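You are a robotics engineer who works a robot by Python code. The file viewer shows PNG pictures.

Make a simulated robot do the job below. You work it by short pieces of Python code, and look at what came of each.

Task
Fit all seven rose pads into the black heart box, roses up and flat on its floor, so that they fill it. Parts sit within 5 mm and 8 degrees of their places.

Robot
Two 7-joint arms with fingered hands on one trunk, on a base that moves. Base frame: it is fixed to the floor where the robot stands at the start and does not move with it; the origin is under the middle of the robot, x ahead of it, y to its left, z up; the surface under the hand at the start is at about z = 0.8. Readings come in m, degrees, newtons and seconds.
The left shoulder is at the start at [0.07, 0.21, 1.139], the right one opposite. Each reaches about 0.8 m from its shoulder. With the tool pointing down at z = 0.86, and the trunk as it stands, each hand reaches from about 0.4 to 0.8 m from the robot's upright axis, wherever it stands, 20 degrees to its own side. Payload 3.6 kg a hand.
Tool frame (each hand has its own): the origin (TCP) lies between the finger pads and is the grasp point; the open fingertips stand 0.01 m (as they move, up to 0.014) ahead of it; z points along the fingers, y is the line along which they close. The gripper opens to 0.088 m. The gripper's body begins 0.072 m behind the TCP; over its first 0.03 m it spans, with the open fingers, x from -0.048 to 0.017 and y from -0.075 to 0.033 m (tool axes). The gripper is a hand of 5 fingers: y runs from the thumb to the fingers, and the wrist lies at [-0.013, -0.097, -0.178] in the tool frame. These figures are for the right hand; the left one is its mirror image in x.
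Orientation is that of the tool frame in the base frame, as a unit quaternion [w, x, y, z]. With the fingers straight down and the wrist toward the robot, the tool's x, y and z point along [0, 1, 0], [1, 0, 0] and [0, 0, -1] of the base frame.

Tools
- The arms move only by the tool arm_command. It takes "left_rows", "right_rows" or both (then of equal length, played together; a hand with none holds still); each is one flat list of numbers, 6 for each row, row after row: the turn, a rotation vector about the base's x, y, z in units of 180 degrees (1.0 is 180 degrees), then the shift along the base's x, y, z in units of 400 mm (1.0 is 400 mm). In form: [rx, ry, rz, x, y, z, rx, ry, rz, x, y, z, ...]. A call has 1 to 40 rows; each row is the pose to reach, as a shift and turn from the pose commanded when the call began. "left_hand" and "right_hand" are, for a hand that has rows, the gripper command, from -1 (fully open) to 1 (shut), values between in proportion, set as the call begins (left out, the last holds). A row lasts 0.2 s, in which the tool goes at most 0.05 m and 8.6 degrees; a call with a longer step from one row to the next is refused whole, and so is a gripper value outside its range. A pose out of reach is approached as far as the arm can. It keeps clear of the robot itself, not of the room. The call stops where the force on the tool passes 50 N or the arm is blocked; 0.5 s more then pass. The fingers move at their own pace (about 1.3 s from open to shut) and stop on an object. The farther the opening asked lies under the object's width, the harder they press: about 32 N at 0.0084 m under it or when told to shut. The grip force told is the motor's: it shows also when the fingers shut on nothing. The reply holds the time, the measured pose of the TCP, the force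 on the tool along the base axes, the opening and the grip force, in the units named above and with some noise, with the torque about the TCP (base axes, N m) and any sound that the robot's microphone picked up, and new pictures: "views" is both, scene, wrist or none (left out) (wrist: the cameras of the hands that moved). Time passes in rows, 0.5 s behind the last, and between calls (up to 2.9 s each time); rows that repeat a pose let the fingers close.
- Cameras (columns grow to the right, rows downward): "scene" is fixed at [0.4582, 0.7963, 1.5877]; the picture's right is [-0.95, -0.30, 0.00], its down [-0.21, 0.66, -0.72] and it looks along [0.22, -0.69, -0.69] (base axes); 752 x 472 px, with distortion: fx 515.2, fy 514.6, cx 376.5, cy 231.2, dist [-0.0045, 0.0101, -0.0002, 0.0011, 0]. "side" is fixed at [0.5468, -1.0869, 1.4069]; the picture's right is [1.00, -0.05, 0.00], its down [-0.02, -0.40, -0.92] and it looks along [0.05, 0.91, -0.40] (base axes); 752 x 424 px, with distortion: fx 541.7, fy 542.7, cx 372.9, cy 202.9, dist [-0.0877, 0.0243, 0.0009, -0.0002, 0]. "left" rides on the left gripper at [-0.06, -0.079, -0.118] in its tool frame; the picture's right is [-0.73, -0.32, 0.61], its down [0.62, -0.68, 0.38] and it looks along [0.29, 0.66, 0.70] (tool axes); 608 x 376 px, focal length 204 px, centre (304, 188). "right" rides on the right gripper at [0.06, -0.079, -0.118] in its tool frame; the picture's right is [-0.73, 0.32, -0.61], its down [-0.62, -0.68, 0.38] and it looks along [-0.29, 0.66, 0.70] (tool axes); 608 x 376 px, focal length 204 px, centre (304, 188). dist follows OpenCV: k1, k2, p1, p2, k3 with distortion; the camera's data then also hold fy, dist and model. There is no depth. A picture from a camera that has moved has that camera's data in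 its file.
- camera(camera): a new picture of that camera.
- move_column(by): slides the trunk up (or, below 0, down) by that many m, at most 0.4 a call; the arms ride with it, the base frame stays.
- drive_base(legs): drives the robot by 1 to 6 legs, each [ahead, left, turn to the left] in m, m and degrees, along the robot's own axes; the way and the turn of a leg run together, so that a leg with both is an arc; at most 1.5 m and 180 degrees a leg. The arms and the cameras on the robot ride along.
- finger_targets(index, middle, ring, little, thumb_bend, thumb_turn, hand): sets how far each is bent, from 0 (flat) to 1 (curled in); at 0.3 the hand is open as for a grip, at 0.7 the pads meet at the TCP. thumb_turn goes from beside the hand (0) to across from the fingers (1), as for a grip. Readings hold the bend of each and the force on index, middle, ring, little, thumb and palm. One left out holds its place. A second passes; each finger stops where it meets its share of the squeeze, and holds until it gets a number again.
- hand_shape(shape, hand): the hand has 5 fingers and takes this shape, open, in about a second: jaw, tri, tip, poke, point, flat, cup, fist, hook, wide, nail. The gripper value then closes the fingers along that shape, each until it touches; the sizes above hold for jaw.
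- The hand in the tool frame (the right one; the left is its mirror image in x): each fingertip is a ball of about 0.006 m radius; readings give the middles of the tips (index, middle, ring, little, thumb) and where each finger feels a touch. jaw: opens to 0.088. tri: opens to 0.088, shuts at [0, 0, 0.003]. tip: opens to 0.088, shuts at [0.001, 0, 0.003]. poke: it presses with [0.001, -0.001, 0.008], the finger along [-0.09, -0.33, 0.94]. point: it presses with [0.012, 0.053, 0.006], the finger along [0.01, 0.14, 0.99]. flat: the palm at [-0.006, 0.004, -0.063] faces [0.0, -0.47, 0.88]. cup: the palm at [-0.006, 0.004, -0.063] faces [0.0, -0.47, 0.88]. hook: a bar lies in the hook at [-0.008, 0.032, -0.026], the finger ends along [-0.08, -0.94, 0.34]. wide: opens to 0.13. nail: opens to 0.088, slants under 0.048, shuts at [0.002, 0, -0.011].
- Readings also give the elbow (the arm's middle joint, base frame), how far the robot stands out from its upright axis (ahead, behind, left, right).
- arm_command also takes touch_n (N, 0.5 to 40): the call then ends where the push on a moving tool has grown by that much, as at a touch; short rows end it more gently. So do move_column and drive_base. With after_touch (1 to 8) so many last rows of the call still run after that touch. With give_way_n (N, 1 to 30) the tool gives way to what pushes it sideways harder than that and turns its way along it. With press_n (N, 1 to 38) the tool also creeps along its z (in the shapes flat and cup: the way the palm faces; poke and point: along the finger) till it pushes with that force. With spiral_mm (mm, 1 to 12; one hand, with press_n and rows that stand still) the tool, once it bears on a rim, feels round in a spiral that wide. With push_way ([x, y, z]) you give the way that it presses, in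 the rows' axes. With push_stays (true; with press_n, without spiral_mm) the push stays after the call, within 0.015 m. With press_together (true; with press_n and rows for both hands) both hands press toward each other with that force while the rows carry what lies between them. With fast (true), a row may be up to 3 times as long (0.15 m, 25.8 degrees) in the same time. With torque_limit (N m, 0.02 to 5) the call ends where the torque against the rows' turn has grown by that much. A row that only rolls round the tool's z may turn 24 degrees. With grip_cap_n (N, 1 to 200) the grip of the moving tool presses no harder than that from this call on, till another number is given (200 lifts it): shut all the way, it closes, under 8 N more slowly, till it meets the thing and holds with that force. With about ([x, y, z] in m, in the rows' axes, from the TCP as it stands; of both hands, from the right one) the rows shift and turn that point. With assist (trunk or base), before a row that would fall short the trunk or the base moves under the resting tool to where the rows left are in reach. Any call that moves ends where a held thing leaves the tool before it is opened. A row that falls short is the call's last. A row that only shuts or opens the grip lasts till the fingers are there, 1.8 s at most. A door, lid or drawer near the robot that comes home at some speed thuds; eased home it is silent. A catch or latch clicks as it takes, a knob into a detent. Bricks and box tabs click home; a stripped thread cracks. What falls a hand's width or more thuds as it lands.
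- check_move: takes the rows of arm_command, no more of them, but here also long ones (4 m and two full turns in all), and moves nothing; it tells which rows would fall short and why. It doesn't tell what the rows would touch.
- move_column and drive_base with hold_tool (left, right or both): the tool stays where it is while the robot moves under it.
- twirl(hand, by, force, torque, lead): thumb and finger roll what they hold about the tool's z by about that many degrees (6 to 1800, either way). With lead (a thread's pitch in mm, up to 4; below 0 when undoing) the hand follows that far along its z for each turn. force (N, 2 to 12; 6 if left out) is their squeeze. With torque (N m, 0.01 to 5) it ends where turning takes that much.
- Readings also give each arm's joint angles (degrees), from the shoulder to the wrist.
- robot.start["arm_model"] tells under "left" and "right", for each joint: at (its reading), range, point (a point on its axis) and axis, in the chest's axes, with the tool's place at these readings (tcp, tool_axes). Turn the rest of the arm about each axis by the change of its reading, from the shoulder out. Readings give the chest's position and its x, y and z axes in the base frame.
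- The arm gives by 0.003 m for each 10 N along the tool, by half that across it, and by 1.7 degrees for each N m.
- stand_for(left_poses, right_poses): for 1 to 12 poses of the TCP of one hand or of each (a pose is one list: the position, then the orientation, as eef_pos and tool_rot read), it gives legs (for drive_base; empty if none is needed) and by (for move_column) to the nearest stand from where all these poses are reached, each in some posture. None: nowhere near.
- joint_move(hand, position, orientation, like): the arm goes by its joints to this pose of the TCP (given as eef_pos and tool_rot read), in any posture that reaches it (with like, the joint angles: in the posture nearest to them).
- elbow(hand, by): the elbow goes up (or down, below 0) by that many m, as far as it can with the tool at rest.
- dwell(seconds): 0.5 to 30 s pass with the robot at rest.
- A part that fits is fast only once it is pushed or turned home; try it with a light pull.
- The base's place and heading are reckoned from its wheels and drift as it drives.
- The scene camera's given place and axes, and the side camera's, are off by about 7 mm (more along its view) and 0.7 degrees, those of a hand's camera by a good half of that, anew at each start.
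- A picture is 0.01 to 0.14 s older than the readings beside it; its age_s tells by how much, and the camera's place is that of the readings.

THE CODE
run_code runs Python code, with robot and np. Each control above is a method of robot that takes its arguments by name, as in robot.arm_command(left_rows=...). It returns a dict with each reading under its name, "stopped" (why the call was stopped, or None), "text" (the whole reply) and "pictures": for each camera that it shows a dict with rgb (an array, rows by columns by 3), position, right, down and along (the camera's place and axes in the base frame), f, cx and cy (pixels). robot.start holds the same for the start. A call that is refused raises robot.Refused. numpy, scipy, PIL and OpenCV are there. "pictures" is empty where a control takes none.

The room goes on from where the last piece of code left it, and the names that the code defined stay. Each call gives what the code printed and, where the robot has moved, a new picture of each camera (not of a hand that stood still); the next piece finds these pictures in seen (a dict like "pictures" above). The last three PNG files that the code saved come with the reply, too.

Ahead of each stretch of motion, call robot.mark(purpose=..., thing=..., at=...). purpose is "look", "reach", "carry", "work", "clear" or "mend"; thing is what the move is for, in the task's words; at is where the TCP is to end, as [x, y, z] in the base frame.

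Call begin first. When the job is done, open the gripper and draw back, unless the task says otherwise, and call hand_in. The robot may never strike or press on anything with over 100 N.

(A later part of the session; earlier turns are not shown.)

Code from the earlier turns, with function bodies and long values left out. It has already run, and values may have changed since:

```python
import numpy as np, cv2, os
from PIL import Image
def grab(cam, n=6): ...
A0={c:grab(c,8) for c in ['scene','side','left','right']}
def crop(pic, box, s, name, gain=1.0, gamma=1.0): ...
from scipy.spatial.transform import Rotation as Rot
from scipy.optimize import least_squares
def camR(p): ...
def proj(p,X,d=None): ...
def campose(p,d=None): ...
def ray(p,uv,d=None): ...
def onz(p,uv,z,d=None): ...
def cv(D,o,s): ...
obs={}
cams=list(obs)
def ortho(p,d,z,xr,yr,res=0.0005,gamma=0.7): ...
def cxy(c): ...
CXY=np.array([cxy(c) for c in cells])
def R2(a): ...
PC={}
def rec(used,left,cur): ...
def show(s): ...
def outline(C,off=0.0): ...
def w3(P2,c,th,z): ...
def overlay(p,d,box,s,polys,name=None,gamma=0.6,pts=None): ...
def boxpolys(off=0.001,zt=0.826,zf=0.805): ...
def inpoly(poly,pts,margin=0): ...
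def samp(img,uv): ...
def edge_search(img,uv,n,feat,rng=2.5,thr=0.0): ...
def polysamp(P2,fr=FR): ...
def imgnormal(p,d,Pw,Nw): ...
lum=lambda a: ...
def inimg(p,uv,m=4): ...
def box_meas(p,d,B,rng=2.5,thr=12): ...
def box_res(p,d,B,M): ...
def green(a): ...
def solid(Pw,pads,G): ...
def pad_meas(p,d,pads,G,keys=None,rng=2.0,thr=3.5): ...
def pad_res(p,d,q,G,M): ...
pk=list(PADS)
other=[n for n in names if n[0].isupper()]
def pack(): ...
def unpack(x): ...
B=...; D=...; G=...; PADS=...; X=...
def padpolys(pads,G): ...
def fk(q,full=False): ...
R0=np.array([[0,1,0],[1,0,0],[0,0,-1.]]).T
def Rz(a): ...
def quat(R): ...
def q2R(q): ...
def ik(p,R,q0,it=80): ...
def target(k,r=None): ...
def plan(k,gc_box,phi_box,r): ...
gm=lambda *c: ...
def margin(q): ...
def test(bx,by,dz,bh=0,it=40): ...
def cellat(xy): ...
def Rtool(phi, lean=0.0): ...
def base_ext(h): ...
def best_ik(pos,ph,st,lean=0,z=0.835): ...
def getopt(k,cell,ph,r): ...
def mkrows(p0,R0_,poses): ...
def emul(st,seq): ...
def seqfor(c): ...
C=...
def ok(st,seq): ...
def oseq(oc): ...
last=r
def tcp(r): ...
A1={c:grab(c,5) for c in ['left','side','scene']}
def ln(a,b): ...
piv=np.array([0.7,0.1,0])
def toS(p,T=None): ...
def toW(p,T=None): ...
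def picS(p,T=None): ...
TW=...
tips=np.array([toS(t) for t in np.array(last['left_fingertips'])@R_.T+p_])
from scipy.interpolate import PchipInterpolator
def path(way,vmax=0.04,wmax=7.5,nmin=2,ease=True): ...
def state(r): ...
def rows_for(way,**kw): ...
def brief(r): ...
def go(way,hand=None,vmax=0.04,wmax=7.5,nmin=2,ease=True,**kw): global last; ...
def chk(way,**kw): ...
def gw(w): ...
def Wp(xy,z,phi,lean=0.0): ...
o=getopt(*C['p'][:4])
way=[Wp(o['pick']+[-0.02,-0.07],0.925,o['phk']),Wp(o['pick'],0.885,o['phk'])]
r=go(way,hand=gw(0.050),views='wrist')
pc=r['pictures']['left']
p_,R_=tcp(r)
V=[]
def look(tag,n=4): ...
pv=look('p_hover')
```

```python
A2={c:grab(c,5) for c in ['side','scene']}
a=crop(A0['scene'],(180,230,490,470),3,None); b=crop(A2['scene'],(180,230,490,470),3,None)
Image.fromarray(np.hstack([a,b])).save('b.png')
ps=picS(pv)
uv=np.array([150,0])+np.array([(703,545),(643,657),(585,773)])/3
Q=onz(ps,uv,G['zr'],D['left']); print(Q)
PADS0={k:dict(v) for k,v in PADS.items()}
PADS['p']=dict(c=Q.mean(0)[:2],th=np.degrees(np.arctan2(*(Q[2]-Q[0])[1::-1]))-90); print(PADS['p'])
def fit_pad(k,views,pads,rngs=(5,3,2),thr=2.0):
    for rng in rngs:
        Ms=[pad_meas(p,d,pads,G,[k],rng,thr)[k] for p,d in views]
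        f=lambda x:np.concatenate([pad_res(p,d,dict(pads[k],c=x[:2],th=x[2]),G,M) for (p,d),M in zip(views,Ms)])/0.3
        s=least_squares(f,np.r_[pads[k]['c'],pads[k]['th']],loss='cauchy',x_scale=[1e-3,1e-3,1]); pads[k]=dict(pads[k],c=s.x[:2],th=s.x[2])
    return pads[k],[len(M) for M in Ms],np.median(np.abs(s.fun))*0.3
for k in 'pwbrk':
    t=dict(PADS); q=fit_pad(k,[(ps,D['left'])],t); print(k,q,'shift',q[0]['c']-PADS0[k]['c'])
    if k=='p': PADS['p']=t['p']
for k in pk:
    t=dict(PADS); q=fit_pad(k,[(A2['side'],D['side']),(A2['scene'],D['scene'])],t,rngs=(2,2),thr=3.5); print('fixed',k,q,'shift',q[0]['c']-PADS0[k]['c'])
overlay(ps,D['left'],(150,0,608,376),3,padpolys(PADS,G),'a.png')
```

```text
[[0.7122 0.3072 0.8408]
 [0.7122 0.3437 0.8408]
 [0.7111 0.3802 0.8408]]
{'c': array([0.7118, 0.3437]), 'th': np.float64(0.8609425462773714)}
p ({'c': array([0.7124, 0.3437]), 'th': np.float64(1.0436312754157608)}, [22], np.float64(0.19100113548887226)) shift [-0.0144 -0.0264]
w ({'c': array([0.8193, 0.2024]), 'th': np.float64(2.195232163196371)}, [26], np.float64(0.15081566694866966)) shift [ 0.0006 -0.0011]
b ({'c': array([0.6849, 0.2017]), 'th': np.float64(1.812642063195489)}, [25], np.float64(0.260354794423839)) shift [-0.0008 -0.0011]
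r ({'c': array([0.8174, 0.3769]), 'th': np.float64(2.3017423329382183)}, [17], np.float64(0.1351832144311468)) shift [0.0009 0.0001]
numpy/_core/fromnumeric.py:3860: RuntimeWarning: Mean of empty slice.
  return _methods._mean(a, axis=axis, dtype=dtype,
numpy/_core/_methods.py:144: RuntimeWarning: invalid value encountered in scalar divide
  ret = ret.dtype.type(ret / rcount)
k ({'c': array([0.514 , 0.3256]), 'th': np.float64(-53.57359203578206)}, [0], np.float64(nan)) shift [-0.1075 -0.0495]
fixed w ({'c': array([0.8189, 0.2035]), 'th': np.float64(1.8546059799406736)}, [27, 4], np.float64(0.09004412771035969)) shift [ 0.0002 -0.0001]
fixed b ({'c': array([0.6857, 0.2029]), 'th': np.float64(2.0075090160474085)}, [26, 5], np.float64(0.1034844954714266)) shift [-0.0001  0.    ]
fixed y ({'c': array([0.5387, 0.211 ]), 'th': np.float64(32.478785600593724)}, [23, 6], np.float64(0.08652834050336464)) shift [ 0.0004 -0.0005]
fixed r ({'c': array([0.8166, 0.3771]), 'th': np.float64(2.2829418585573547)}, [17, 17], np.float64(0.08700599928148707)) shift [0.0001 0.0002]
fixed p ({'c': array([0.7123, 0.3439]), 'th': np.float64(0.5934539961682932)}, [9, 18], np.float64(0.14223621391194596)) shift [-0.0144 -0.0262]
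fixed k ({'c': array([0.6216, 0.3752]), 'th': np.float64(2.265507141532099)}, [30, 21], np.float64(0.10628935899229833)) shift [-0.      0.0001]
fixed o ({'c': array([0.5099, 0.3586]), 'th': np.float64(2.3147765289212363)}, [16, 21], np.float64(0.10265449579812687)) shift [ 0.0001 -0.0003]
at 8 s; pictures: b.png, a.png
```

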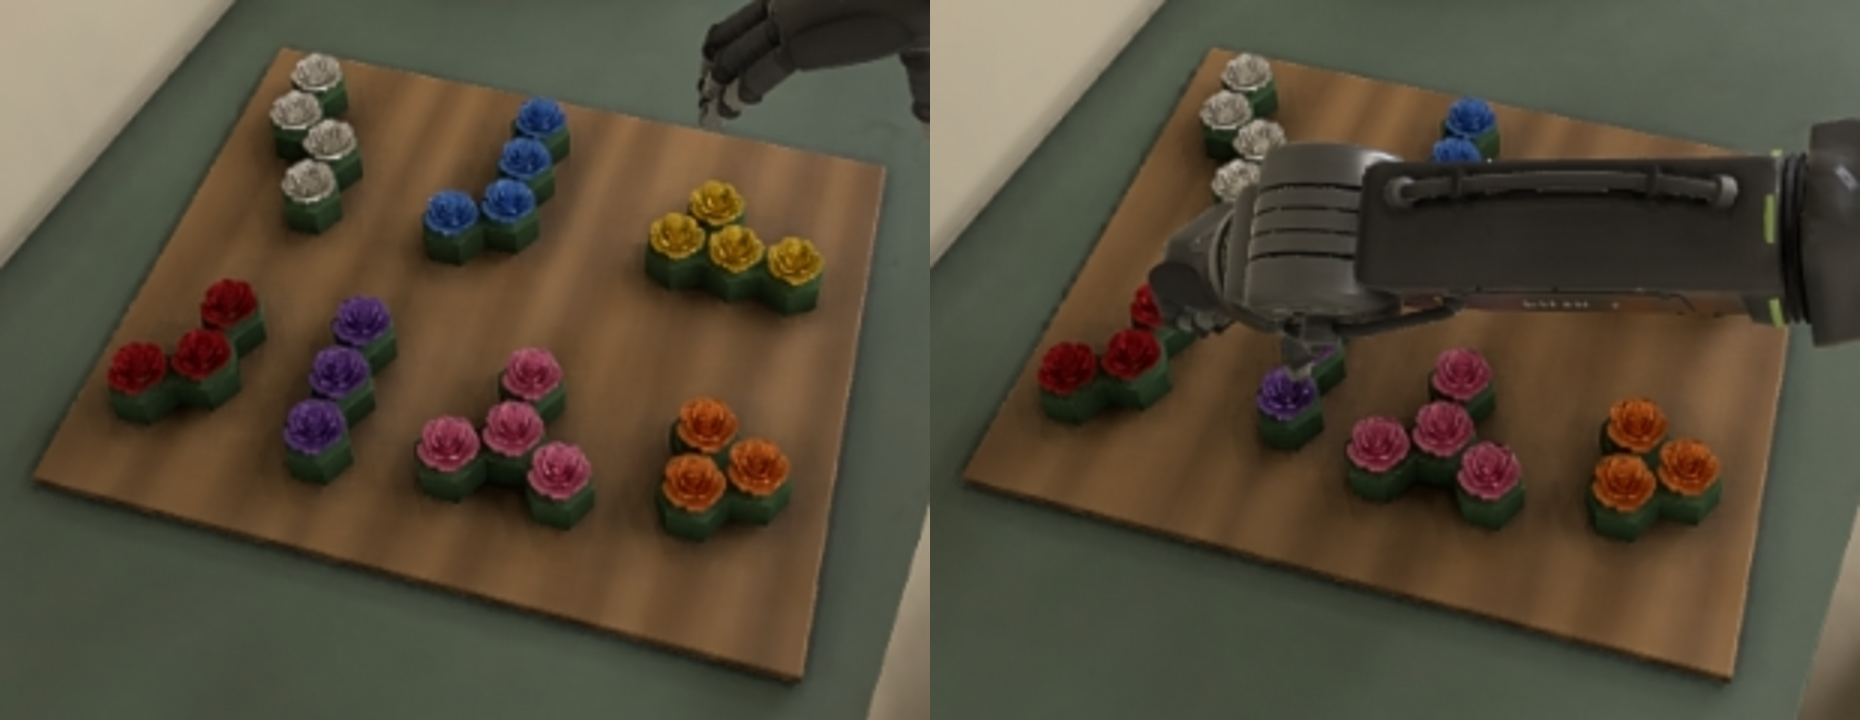

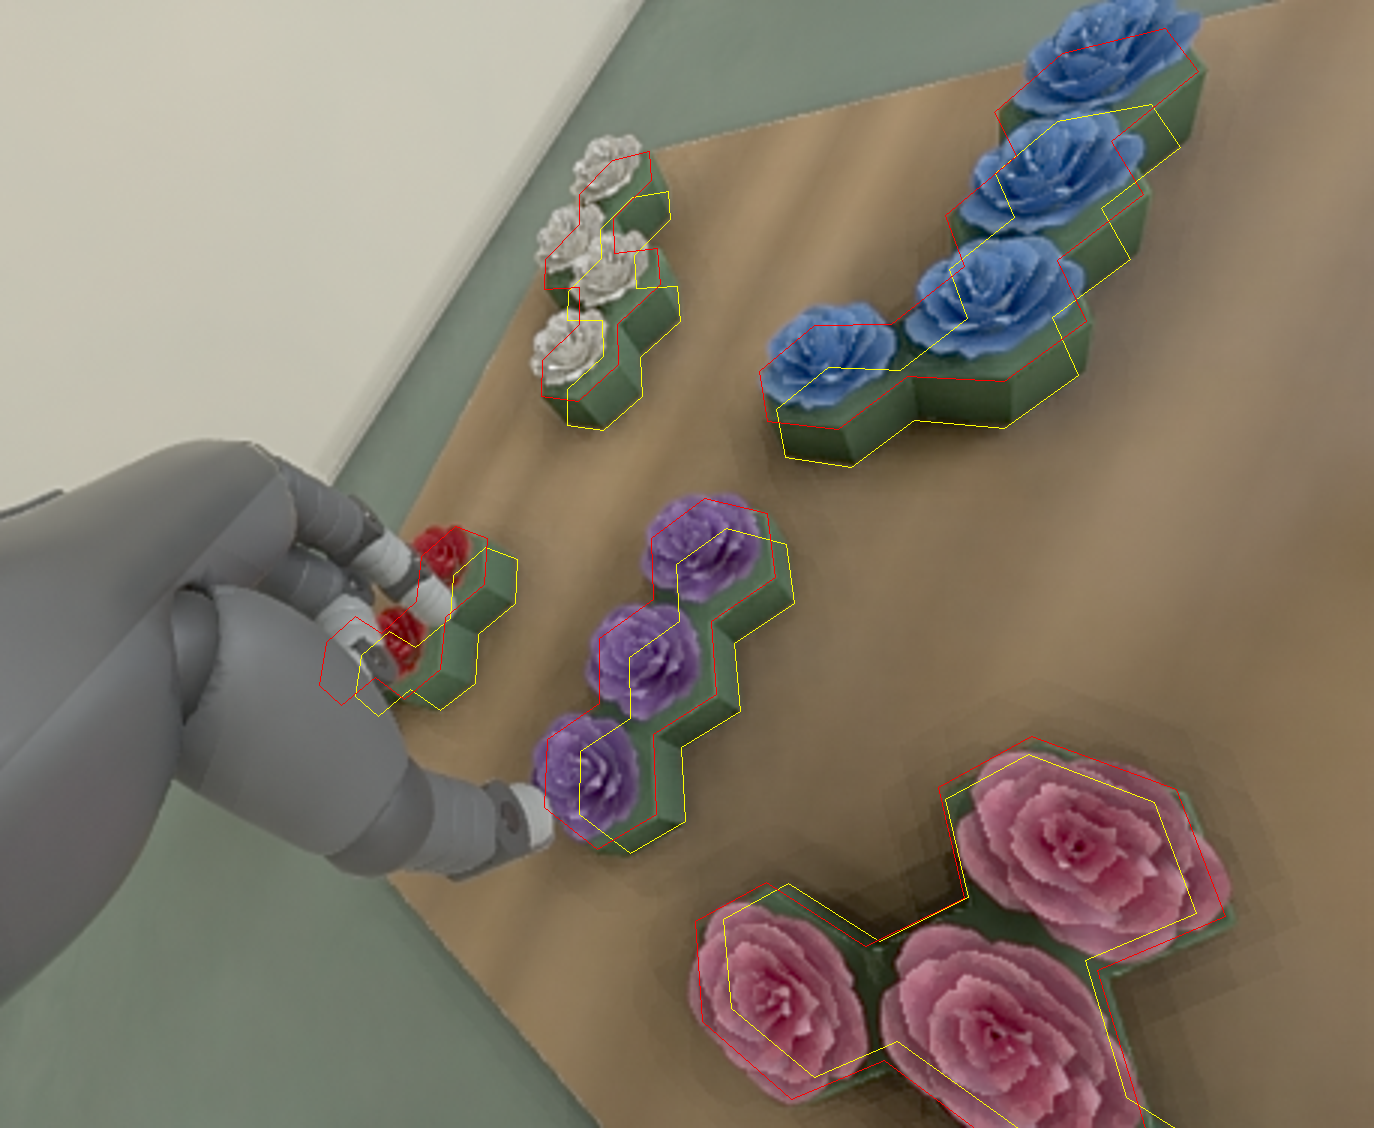

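```python
RCT=np.array([[-0.7258,-0.3241,0.6068],[0.6241,-0.6813,0.3826],[0.2895,0.6564,0.6967]]).T; U_,_,V_=np.linalg.svd(RCT); RCT=U_@V_
PCT=np.array([-0.06,-0.079,-0.118])
def toolfromcam(p):
    R=camR(p)@RCT.T; return np.array(p['position'])-R@PCT,R
for p in (A0['left'],A1['left'],pv):
    a,b=toolfromcam(p); print(a,np.degrees(Rot.from_matrix(b@R0.T).as_rotvec()))
print(tcp(last)[0],np.degrees(Rot.from_matrix(tcp(last)[1]@R0.T).as_rotvec()),way[-1])
print(robot.check_move(left_rows=[0.]*6)['text'])
qj=np.array(last['left_joint angles']); pf,Rf=fk(qj); ca=np.array(last['chest axes']).T; print('fk',ca@pf+last['chest position'])
# views for the joint fit
A1['left'].update(pads={'w':'0'},box=True); pv.update(pads={k:'0' for k in 'wbr'},box=False)
def bundle(verbose=True):
    global D,B,G,PADS0,X,TW
    vs=[v for v in V if 'pads' in v]
    P_=PADS0
    x0=np.r_[np.concatenate([D[c] for c in cams]),B['c'],B['th'],B['off'],B['zt'],B['zf'],G['zb'],G['off'],G['zr'],np.concatenate([np.r_[P_[k]['c'],P_[k]['th']] for k in pk]),np.concatenate([X[n] for n in other])]
    n0=len(x0); x0=np.r_[x0,TW,np.concatenate([v.get('dv',np.zeros(6)) for v in vs])]
    MB={c:box_meas(A0[c],D[c],B,2) for c in cams}; MP={c:pad_meas(A0[c],D[c],P_,G) for c in cams}
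    for v in vs:
        if 'MB' not in v:
            d=D['left']+v.get('dv',0); q=picS(v)
            v['MB']=box_meas(q,d,B,2.5,10) if v['box'] else np.zeros((0,6)); v['MP']=pad_meas(q,d,P_,G,list(v['pads']),3,2.0) if v['pads'] else {}
    def res(x):
        D_,B_,G_,P_,X_=unpack(x[:n0]); T=x[n0:n0+4]; dv=x[n0+4:].reshape(-1,6); r=[]
        for c in cams:
            ks=list(obs[c]); r.append(((proj(A0[c],np.array([X_[k] for k in ks]),D_[c])-np.array([obs[c][k] for k in ks]))/0.6).ravel())
            s=1 if c in('scene','side') else 0.55
            r+=[D_[c][:3]/(0.005*s),D_[c][3:]/np.radians(0.45*s)]
            r.append(box_res(A0[c],D_[c],B_,MB[c])/0.4)
            for k in pk: r.append(pad_res(A0[c],D_[c],P_[k],G_,MP[c][k])/0.5)
        r.append(np.array([X_[n][2]-G_['zb'] for n in other if n[0]=='B'])/0.0005); r.append([T[2]/0.0005])
        for v,e in zip(vs,dv):
            q=picS(v,T); d=D_['left']+e; r+=[e[:3]/0.0004,e[3:]/np.radians(0.06)]
            if len(v['MB']): r.append(box_res(q,d,B_,v['MB'])/0.5)
            for k,M in v['MP'].items():
                if len(M): r.append(pad_res(q,d,P_[k],G_,M)/0.6)
        return np.concatenate(r)
    s=least_squares(res,x0,loss='soft_l1',x_scale='jac',max_nfev=25); D,B,G,PADS0,X=unpack(s.x[:n0]); TW=s.x[n0:n0+4]
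    for v,e in zip(vs,s.x[n0+4:].reshape(-1,6)): v['dv']=e
    if verbose:
        print('cost',s.cost,'TW',TW,'Dleft',D['left'][:3],np.degrees(D['left'][3:])); print(B,G)
        for v in vs: print('  ',v['tag'],v['dv'][:3]*1000,np.degrees(v['dv'][3:]))
bundle()
for v in V: v.pop('MB',None)
bundle()
for k in pk:
    if k!='p': PADS[k]=dict(PADS0[k])
print(fit_pad('p',[(picS(pv),D['left']+pv['dv'])],PADS))
pt,Rt=toolfromcam(pv)
def circ(c,r,p,d):
    cc,_=campose(p,d); v=c-cc; v/=np.linalg.norm(v); a=np.cross(v,[0,0,1.]); a/=np.linalg.norm(a); b=np.cross(v,a)
    t=np.linspace(0,2*np.pi,24,endpoint=False); return c+r*(np.cos(t)[:,None]*a+np.sin(t)[:,None]*b)
overlay(pv,D['left'],(250,160,370,310),8,[(circ(pt+Rt@pv['tips'][i],0.006,pv,D['left']),'cyan') for i in (0,4)],'a.png')
```

```text
[0.4888 0.2893 1.0529] [ 0.0101  0.0353 -0.0034]
[ 0.6018 -0.1017  1.0519] [  0.0085   0.0692 -37.7144]
[0.7232 0.378  0.8837] [  0.2767   0.0135 -27.2661]
[0.7252 0.3782 0.8837] [  0.1636   0.     -27.3256] (array([0.7248, 0.3784, 0.8828]), np.float64(-27.24731318247197), 0.0)
every row is in reach
left fingertips at the last pose, as now bent (base frame): [[0.75, 0.363, 0.88], [0.724, 0.386, 0.923], [0.727, 0.399, 0.93], [0.731, 0.408, 0.935], [0.694, 0.392, 0.88]]
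fk [0.7225 0.3779 0.8843]
cost 113.08021515417578 TW [-0.0003 -0.0076  0.0001 -0.712 ] Dleft [ 0.0001 -0.0004  0.0002] [-0.2742 -0.2548  0.0635]
{'c': array([ 0.6227, -0.1145]), 'th': np.float64(-4.936149179925068), 'off': np.float64(0.0002870485817113016), 'zt': np.float64(0.8303255863057776), 'zf': np.float64(0.8112342540122061)} {'zb': np.float64(0.8108311056324288), 'off': np.float64(-0.0007323214004193985), 'zr': np.float64(0.8409098026943091), 'h': 0.022}
   start [-0.1002 -0.0991 -0.2616] [-0.0059 -0.0157 -0.0015]
   p_hover [0.0711 0.0646 0.2089] [-0.0049  0.0011  0.0017]
cost 110.9960844763664 TW [-0.0003 -0.0076  0.0001 -0.7274] Dleft [ 0.0001 -0.0003  0.0002] [-0.2691 -0.2492  0.0661]
{'c': array([ 0.6226, -0.1145]), 'th': np.float64(-4.937294804567666), 'off': np.float64(0.00028739436935821476), 'zt': np.float64(0.8304002551675229), 'zf': np.float64(0.8112877595536009)} {'zb': np.float64(0.8108482203068692), 'off': np.float64(-0.0007224613831821931), 'zr': np.float64(0.8409191516467945), 'h': 0.022}
   start [-0.1225 -0.0941 -0.2582] [-0.0055 -0.0192 -0.0052]
   p_hover [0.0983 0.0662 0.2124] [-0.0025 -0.0014  0.009 ]
({'c': array([0.7128, 0.3443]), 'th': np.float64(1.4400454221198526)}, [21], np.float64(0.1646993500636931))
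at 8 s; pictures: scene, side, a.png
```

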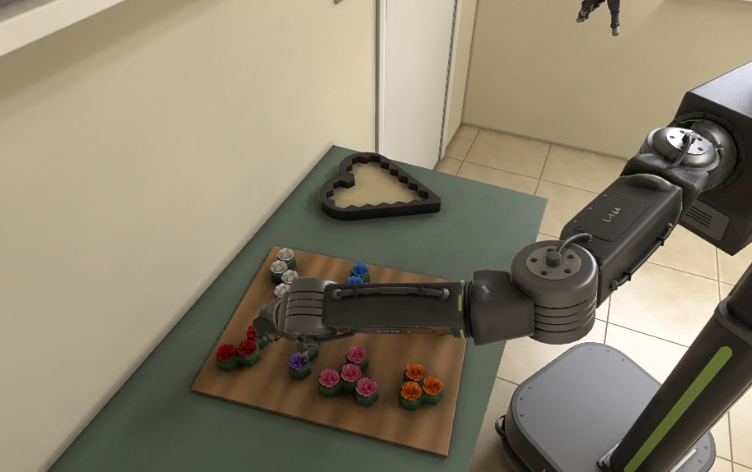

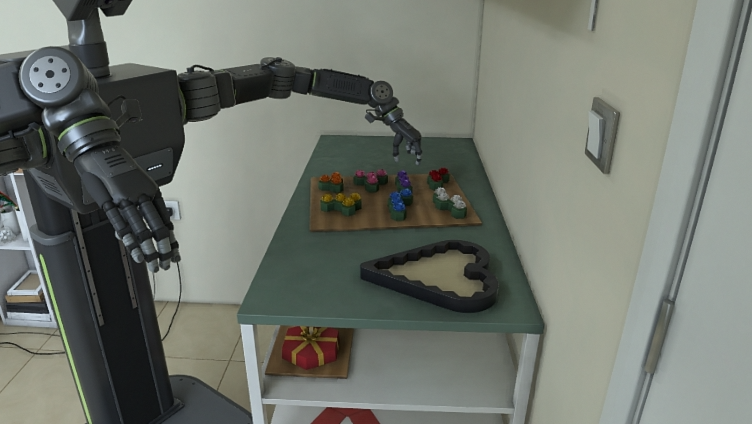

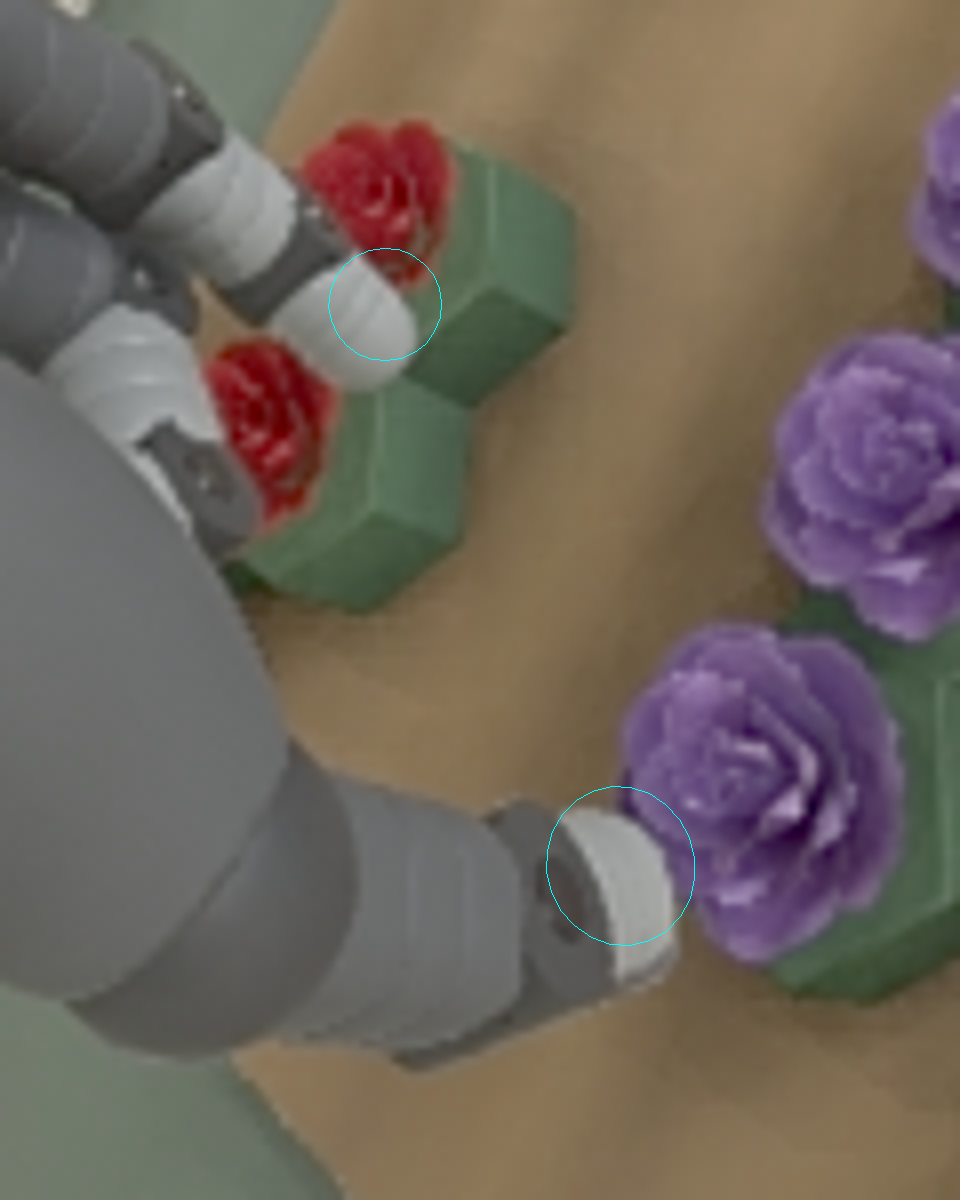

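```python
A0['left']['tips']=np.array(robot.start['left_fingertips'])
A1['left']['tips']=np.array([[0.0006,0.0477,0.0017],[0,0,0],[0,0,0],[0,0,0],[-0.0004,-0.0504,0.0012]])
dtest=D['left']+np.array([0.0022,-0.0027,0,0,0,0])
def tipview(p,d,idx=(0,4),S=14,half=16):
    pt,Rt=toolfromcam(p); ims=[]
    for i in idx:
        c=pt+Rt@p['tips'][i]; uv=proj(p,c,d)[0].round().astype(int)
        box=(uv[0]-half,uv[1]-half,uv[0]+half,uv[1]+half); print(i,box,(proj(p,c,d)[0]-box[:2])*S)
        ims.append(np.array(overlay(p,d,box,S,[(circ(c,0.006,p,d),'cyan')],pts=c[None])))
    return np.vstack(ims)
Image.fromarray(np.hstack([tipview(p,dtest) for p in (A0['left'],A1['left'],pv)])).save('a.png')
pt,Rt=toolfromcam(pv); tp=[toS(pt+Rt@pv['tips'][i]) for i in (0,4)]
a=overlay(A2['side'],D['side'],(385,135,435,175),16,[(circ(c,0.006,A2['side'],D['side']),'cyan') for c in tp])
pt,Rt=toolfromcam(A1['left']); tp=[toS(pt+Rt@A1['left']['tips'][i]) for i in (0,4)]
b=overlay(A1['side'],D['side'],(345,135,400,175),16,[(circ(c,0.006,A1['side'],D['side']),'cyan') for c in tp])
Image.fromarray(np.hstack([a,b])).save('b.png')
```

```text
0 (np.int64(276), np.int64(166), np.int64(308), np.int64(198)) [226.0562 226.0012]
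4 (np.int64(319), np.int64(285), np.int64(351), np.int64(317)) [223.5279 219.2334]
0 (np.int64(273), np.int64(171), np.int64(305), np.int64(203)) [217.7062 229.9653]
4 (np.int64(319), np.int64(285), np.int64(351), np.int64(317)) [223.5279 219.2334]
0 (np.int64(280), np.int64(185), np.int64(312), np.int64(217)) [218.0626 227.0604]
4 (np.int64(308), np.int64(256), np.int64(340), np.int64(288)) [226.6471 227.2593]
at 8 s; pictures: a.png, b.png
```

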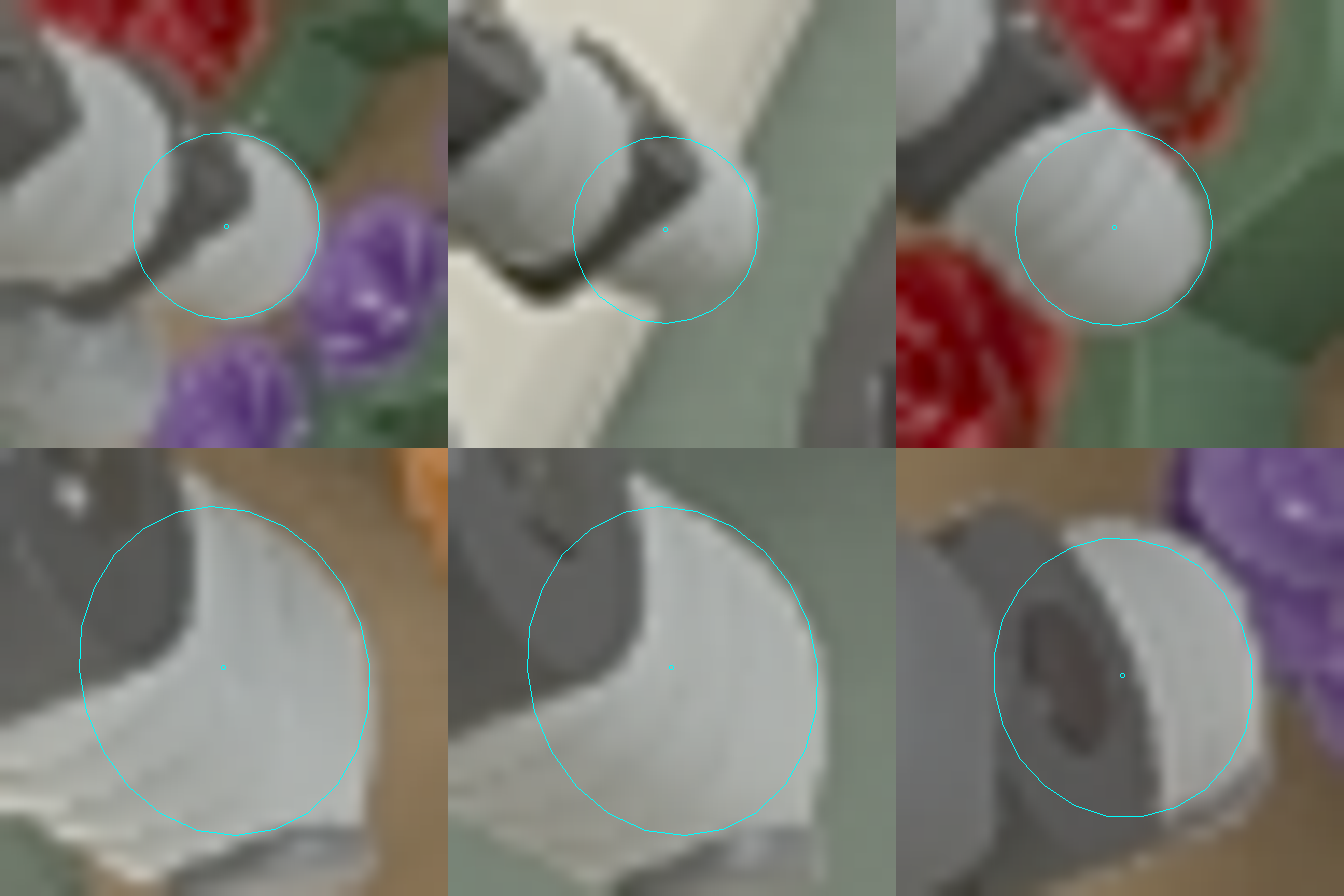

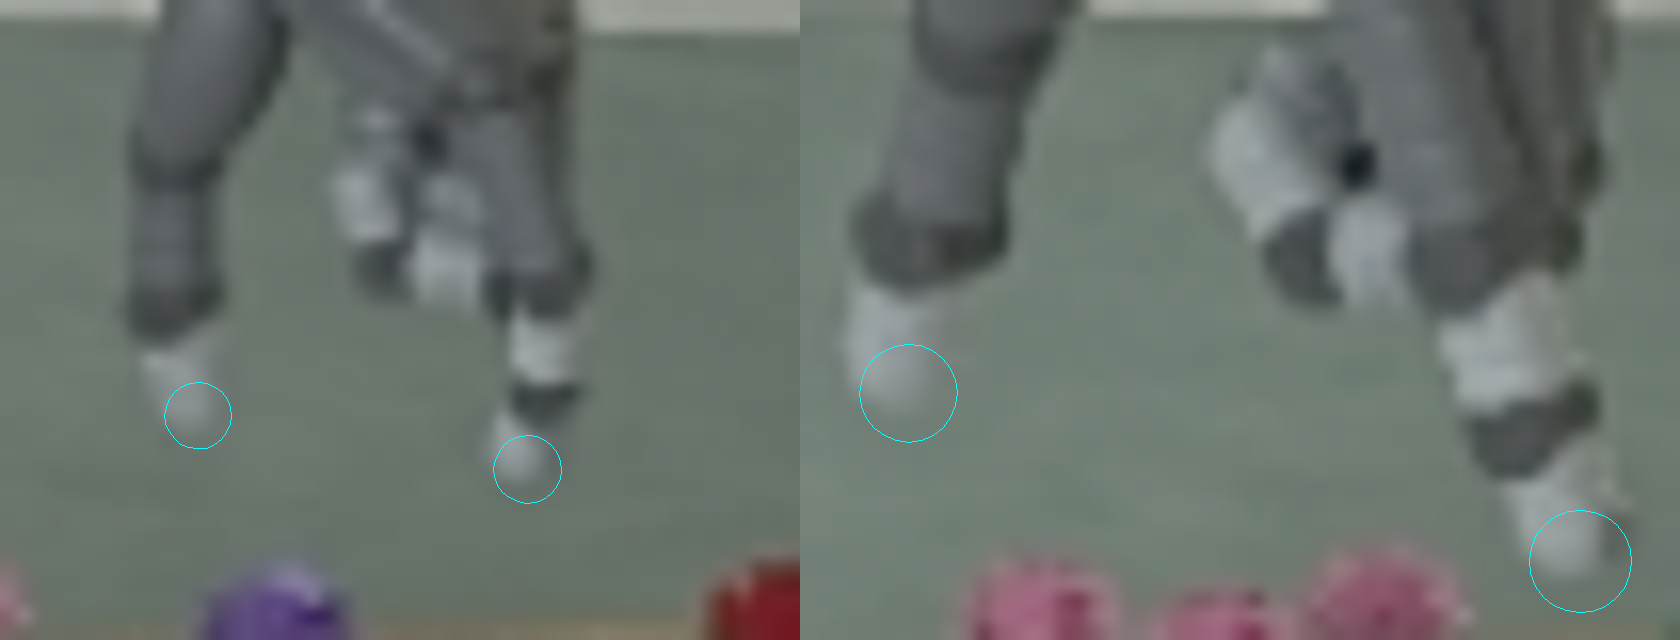

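```python
TIPOBS=[]  # (point in tool frame, pixel, sigma)
for p in (A0['left'],A1['left'],pv):
    pt,Rt=toolfromcam(p)
    TIPOBS.append((p['tips'][0],proj(p,pt+Rt@p['tips'][0],dtest)[0]+np.array([-3,-3])/14,0.5))
    TIPOBS.append((p['tips'][4],proj(p,pt+Rt@p['tips'][4],dtest)[0]+np.array([-4,3])/14,1.0))
SIDEOBS=[]
for p,o0,uvs in [(pv,(385,135),[(523,457),(191,404)]),(A1['left'],(345,135),[(773,541),(102,380)])]:
    pt,Rt=toolfromcam(p)
    for i,uv in zip((0,4),uvs): SIDEOBS.append((pt+Rt@p['tips'][i],np.array(o0)+np.array(uv)/16))
CAMT=dict(position=PCT,right=RCT[:,0],down=RCT[:,1],along=RCT[:,2],f=204.1,cx=304.,cy=188.)
def bundle(verbose=True):
    global D,B,G,PADS0,X,TW
    vs=[v for v in V if 'pads' in v]
    P_=PADS0
    x0=np.r_[np.concatenate([D[c] for c in cams]),B['c'],B['th'],B['off'],B['zt'],B['zf'],G['zb'],G['off'],G['zr'],np.concatenate([np.r_[P_[k]['c'],P_[k]['th']] for k in pk]),np.concatenate([X[n] for n in other])]
    n0=len(x0); x0=np.r_[x0,TW,np.concatenate([v.get('dv',np.zeros(6)) for v in vs])]
    MB={c:box_meas(A0[c],D[c],B,2) for c in cams}; MP={c:pad_meas(A0[c],D[c],P_,G) for c in cams}
    for v in vs:
        if 'MB' not in v:
            d=D['left']+v.get('dv',0); q=picS(v)
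            v['MB']=box_meas(q,d,B,2.5,10) if v['box'] else np.zeros((0,6)); v['MP']=pad_meas(q,d,P_,G,list(v['pads']),3,2.0) if v['pads'] else {}
    def res(x):
        D_,B_,G_,P_,X_=unpack(x[:n0]); T=x[n0:n0+4]; dv=x[n0+4:].reshape(-1,6); r=[]
        for c in cams:
            ks=list(obs[c]); r.append(((proj(A0[c],np.array([X_[k] for k in ks]),D_[c])-np.array([obs[c][k] for k in ks]))/0.6).ravel())
            s=1 if c in('scene','side') else 0.55
            r+=[D_[c][:3]/(0.005*s),D_[c][3:]/np.radians(0.45*s)]
            r.append(box_res(A0[c],D_[c],B_,MB[c])/0.4)
            for k in pk: r.append(pad_res(A0[c],D_[c],P_[k],G_,MP[c][k])/0.5)
        r.append(np.array([X_[n][2]-G_['zb'] for n in other if n[0]=='B'])/0.0005); r.append([T[2]/0.0005])
        for t,uv,sg in TIPOBS: r.append((proj(CAMT,t,D_['left'])[0]-uv)/sg)
        for t,uv in SIDEOBS: r.append((proj(A0['side'],toS(t,T),D_['side'])[0]-uv)/0.6)
        for v,e in zip(vs,dv):
            q=picS(v,T); d=D_['left']+e; r+=[e[:3]/0.0004,e[3:]/np.radians(0.06)]
            if len(v['MB']): r.append(box_res(q,d,B_,v['MB'])/0.5)
            for k,M in v['MP'].items():
                if len(M): r.append(pad_res(q,d,P_[k],G_,M)/0.6)
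        return np.concatenate(r)
    s=least_squares(res,x0,loss='soft_l1',x_scale='jac',max_nfev=30); D,B,G,PADS0,X=unpack(s.x[:n0]); TW=s.x[n0:n0+4]
    for v,e in zip(vs,s.x[n0+4:].reshape(-1,6)): v['dv']=e
    if verbose:
        print('cost',s.cost,'TW',TW,'Dleft',D['left'][:3],np.degrees(D['left'][3:])); print(B,G)
        for v in vs: print('  ',v['tag'],v['dv'][:3]*1000,np.degrees(v['dv'][3:]))
bundle()
print([ (proj(CAMT,t,D['left'])[0]-uv).round(1) for t,uv,sg in TIPOBS],[(proj(A0['side'],toS(t),D['side'])[0]-uv).round(1) for t,uv in SIDEOBS])
for k in pk:
    if k!='p': PADS[k]=dict(PADS0[k])
print(fit_pad('p',[(picS(pv),D['left']+pv['dv'])],PADS,rngs=(6,4,3,2)))
print(fit_pad('p',[(picS(pv),D['left']+pv['dv']),(A2['scene'],D['scene'])],PADS,rngs=(2,2)))
# rose height from the close view: heart of each rose, triangulated against the pad's cell centre
ps=picS(pv)
for k,i,uv in [('k',0,(1076,847)),('k',2,(773,998)),('k',1,(995,1037))]:
    cc=w3(PC[k]['L'],PADS[k]['c'],PADS[k]['th'],0)[i]; c,rr=ray(ps,np.array([150,0])+np.array(uv)/3,D['left']); t=((cc[:2]-c[:2])@rr[0,:2])/(rr[0,:2]@rr[0,:2]); print(k,i,c+t*rr[0]-cc)
```

```text
cost 114.06437924315938 TW [ 0.0013 -0.0072  0.0001 -0.7308] Dleft [ 0.0025 -0.0027  0.0011] [-0.2502 -0.2748  0.0799]
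{'c': array([ 0.6241, -0.1173]), 'th': np.float64(-4.9804184265557305), 'off': np.float64(0.000305648644699107), 'zt': np.float64(0.8292886342921939), 'zf': np.float64(0.8101574638384912)} {'zb': np.float64(0.8097556513853599), 'off': np.float64(-0.0007320213286944827), 'zr': np.float64(0.8398540020018724), 'h': 0.022}
   start [-0.2333 -0.1385 -0.1423] [ 0.0036 -0.0341 -0.0008]
   p_hover [0.0264 0.0476 0.2537] [-0.0029 -0.0074  0.0078]
[array([ 0. , -0.1]), array([0.3, 0.2]), array([-0. , -0.1]), array([0.3, 0.2]), array([ 0., -0.]), array([ 0.2, -0. ])] [array([ 0.1, -0. ]), array([ 0.3, -0. ]), array([0.3, 0.1]), array([ 0.3, -0.3])]
({'c': array([0.7144, 0.3414]), 'th': np.float64(1.390257330997681)}, [22], np.float64(0.12840839273451005))
({'c': array([0.7144, 0.3414]), 'th': np.float64(1.3616818991794117)}, [22, 18], np.float64(0.11011709819960522))
k 0 [-0.0001  0.      0.8389]
k 2 [-0.0006  0.0003  0.8389]
k 1 [0.    0.    0.839]
at 8 s; pictures: none, as the robot has not moved
```

```python
_pose={}
def tcp(r=None):
    r=last if r is None else r
    if _pose.get('id') is not r:
        pc=robot.camera(camera='left')['pictures']['left']; _pose['id']=r; _pose['v']=toolfromcam(pc)
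    return _pose['v']
def pickpose(k,o):
    return PADS[k]['c']+R2(PADS[k]['th'])@o['gl'],o['ph']-o['r']+PADS[k]['th']
xy,ph=pickpose('p',o); print(xy,ph)
ZG=G['zb']+0.017+0.0033
robot.mark(purpose='reach',thing='purple rose pad',at=[float(x) for x in toW(np.r_[xy,ZG])])
r=go([Wp(xy,ZG+0.034,ph),Wp(xy,ZG,ph)],vmax=0.014)
pg=look('p_grasp')
pt,Rt=toolfromcam(pg)
t=dict(PADS); print(fit_pad('p',[(picS(pg),D['left'])],t,rngs=(4,3,2)))
overlay(picS(pg),D['left'],(200,100,440,340),5,padpolys({'p':PADS['p']},G),'a.png',pts=np.array([toS(pt+Rt@pg['tips'][i]) for i in (0,4)]))
crop(grab('side',4),(375,140,435,200),14,'b.png',gamma=0.6)
```

```text
[0.7144 0.3414] -28.638318100820587
t 9.7 stop None | W [0.7091 0.3478 0.8292] S [0.7135 0.3404 0.8293] phi -27.68 lean -0.09 roll 0.30 | F [-0.6, 0.0, -0.4] T [0.01, 0.01, -0.01] w 0.0495 grip 0.1 ff [0.0, 0.1, 0.0, 0.1, 0.0, 0.1]
   tips [0.0001 0.0309 0.0033] [ 0.0002 -0.0325  0.0032] q [97.4, 106.5, -120.9, 68.1, 126.4, -37.4, -48.0] chest z 1.1399
    ["left joints allow a turn about the tool's z of: [30.0, -10.0]"] []
({'c': array([0.7145, 0.3406]), 'th': np.float64(1.5624817466163448)}, [19], np.float64(0.11069968455792217))
at 10 s; pictures: scene, left, side, a.png, b.png
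```

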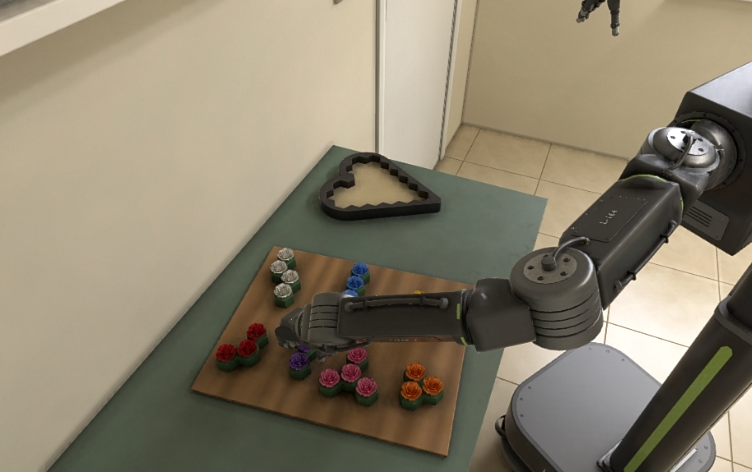

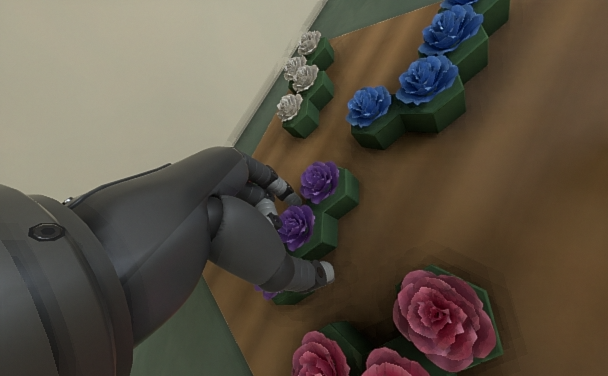

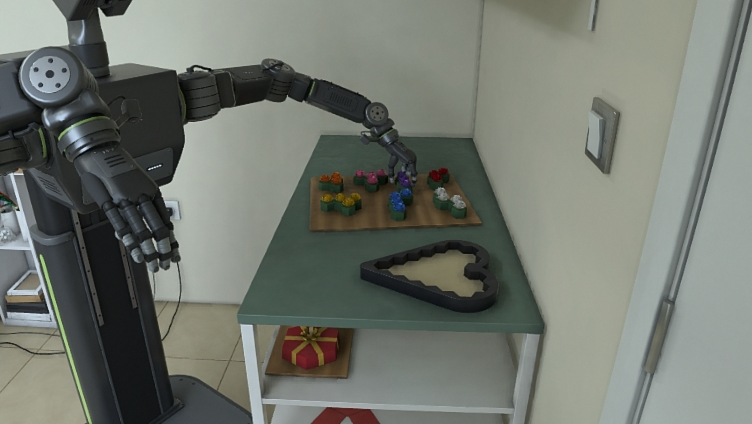

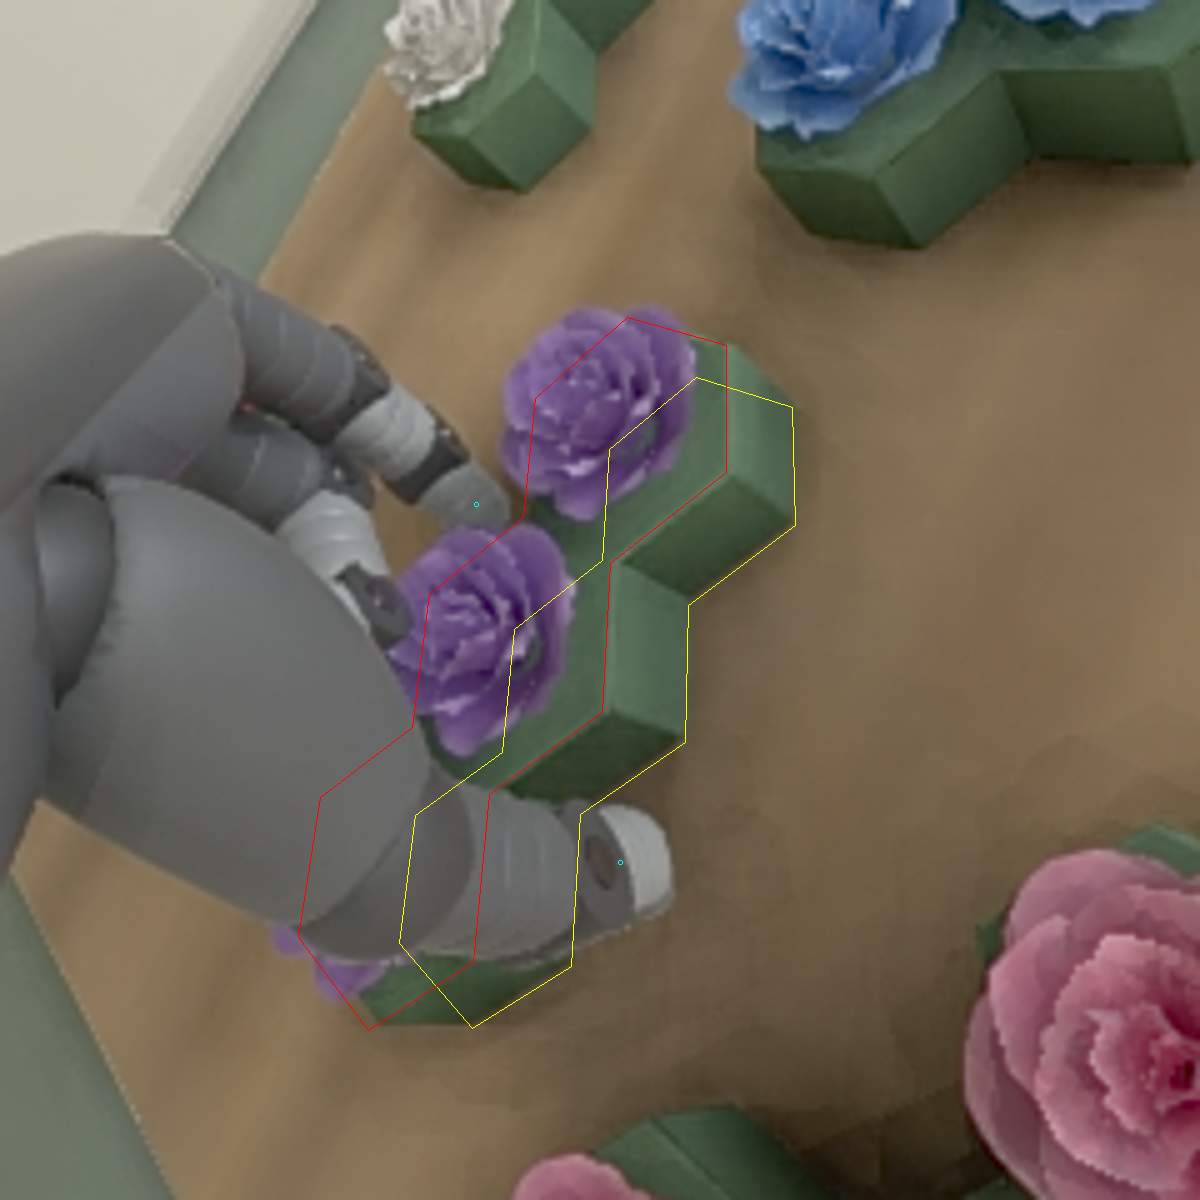

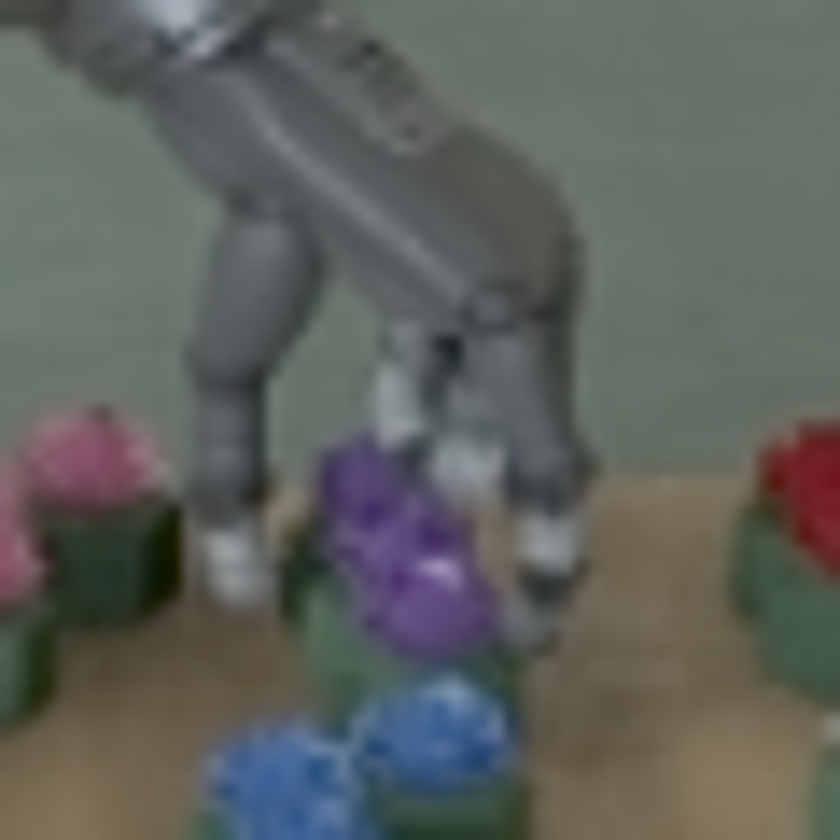

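```python
def grip(v,n=1,**kw):
    global last
    last=robot.arm_command(left_rows=[0.]*6*n,left_hand=float(v),**kw); brief(last); return last
r=grip(1.0,grip_cap_n=10)
pc=look('p_closed')
pt,Rt=toolfromcam(pc)
t=dict(PADS); print(fit_pad('p',[(picS(pc),D['left'])],t,rngs=(4,3,2)))
overlay(picS(pc),D['left'],(200,100,440,340),5,padpolys({'p':t['p']},G),'a.png',pts=np.array([toS(pt+Rt@pc['tips'][i]) for i in (0,4)]))
print(r['text'])
```

```text
t 11.5 stop None | W [0.709  0.3478 0.8291] S [0.7134 0.3405 0.8292] phi -27.70 lean -0.06 roll 0.27 | F [-0.1, 0.2, 0.2] T [0.03, -0.02, 0.01] w 0.0303 grip 10.2 ff [8.9, 0.0, 0.0, 0.0, 8.9, 0.0]
   tips [0.0007 0.0204 0.0033] [-0.0002 -0.022   0.0028] q [97.4, 106.5, -120.9, 68.1, 126.4, -37.3, -48.0] chest z 1.1399
    ["left joints allow a turn about the tool's z of: [30.0, -10.0]"] ['left_touch: [[-0.0005, 0.0171, 0.0029], -, -, -, [-0.0003, -0.0175, 0.002]]']
({'c': array([0.7127, 0.3423]), 'th': np.float64(1.340819988249669)}, [20], np.float64(0.13050756674082284))
t: 11.5
left_eef_pos: [0.709, 0.3481, 0.8306]
left_tool_rot: [0.001, 0.856, 0.518, 0.0]
left_ft_force: [-0.1, 0.2, 0.2]
left_mean force: [-0.12, -0.06, 0.0]
left_ft_torque: [0.03, -0.02, 0.01]
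left_gripper_width: 0.0303
left_grasp_force: 10.2
left_shape: tip
left_bend: [0.57, 0.97, 0.99, 0.99, 0.56, 1.0]
left_finger forces: [8.9, 0.0, 0.0, 0.0, 8.9, 0.0]
left_fingertips: [[0.0007, 0.0204, 0.0033], [0.0068, -0.0034, -0.045], [0.0209, -0.0059, -0.0509], [0.0294, -0.0071, -0.0558], [-0.0002, -0.022, 0.0028]]
left_touch: [[-0.0005, 0.0171, 0.0029], -, -, -, [-0.0003, -0.0175, 0.002]]
left_joint angles: [97.4, 106.5, -120.9, 68.1, 126.4, -37.3, -48.0]
left_elbow: [0.3585, 0.3719, 1.1174]
right_eef_pos: [0.3184, -0.5216, 1.1059]
right_tool_rot: [0.0, 0.897, 0.441, -0.001]
right_ft_force: [0.1, 0.6, 0.4]
right_mean force: [0.13, 0.05, -0.02]
right_ft_torque: [-0.03, -0.04, -0.01]
right_gripper_width: 0.0877
right_grasp_force: 0.1
right_shape: jaw
right_bend: [0.3, 0.3, 0.3, 0.3, 0.3, 0.97]
right_finger forces: [0.0, 0.0, 0.0, 0.0, 0.0, 0.0]
right_fingertips: [[0.0061, 0.0486, 0.0015], [-0.009, 0.0497, 0.0031], [-0.0223, 0.0498, -0.0003], [-0.0363, 0.048, -0.0155], [-0.0002, -0.05, 0.001]]
right_joint angles: [113.3, 57.0, -91.5, 111.6, -101.8, 80.7, -124.4]
right_elbow: [-0.0446, -0.5375, 1.2161]
left joints allow a turn about the tool's z of: [30.0, -10.0]
trunk travel left (down, up): [-0.675, 0.265]
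robot x, y, heading: [0.0376, -0.0303, -37.7]
stands out: [0.588, 0.267, 0.765, 0.516]
chest position: [0.0406, -0.0304, 1.1399]
chest axes: [[0.7905, -0.6125, -0.0016], [0.6125, 0.7905, -0.0011], [0.0019, -0.0001, 1.0]]
at 11 s; pictures: scene, left, side, a.png
```

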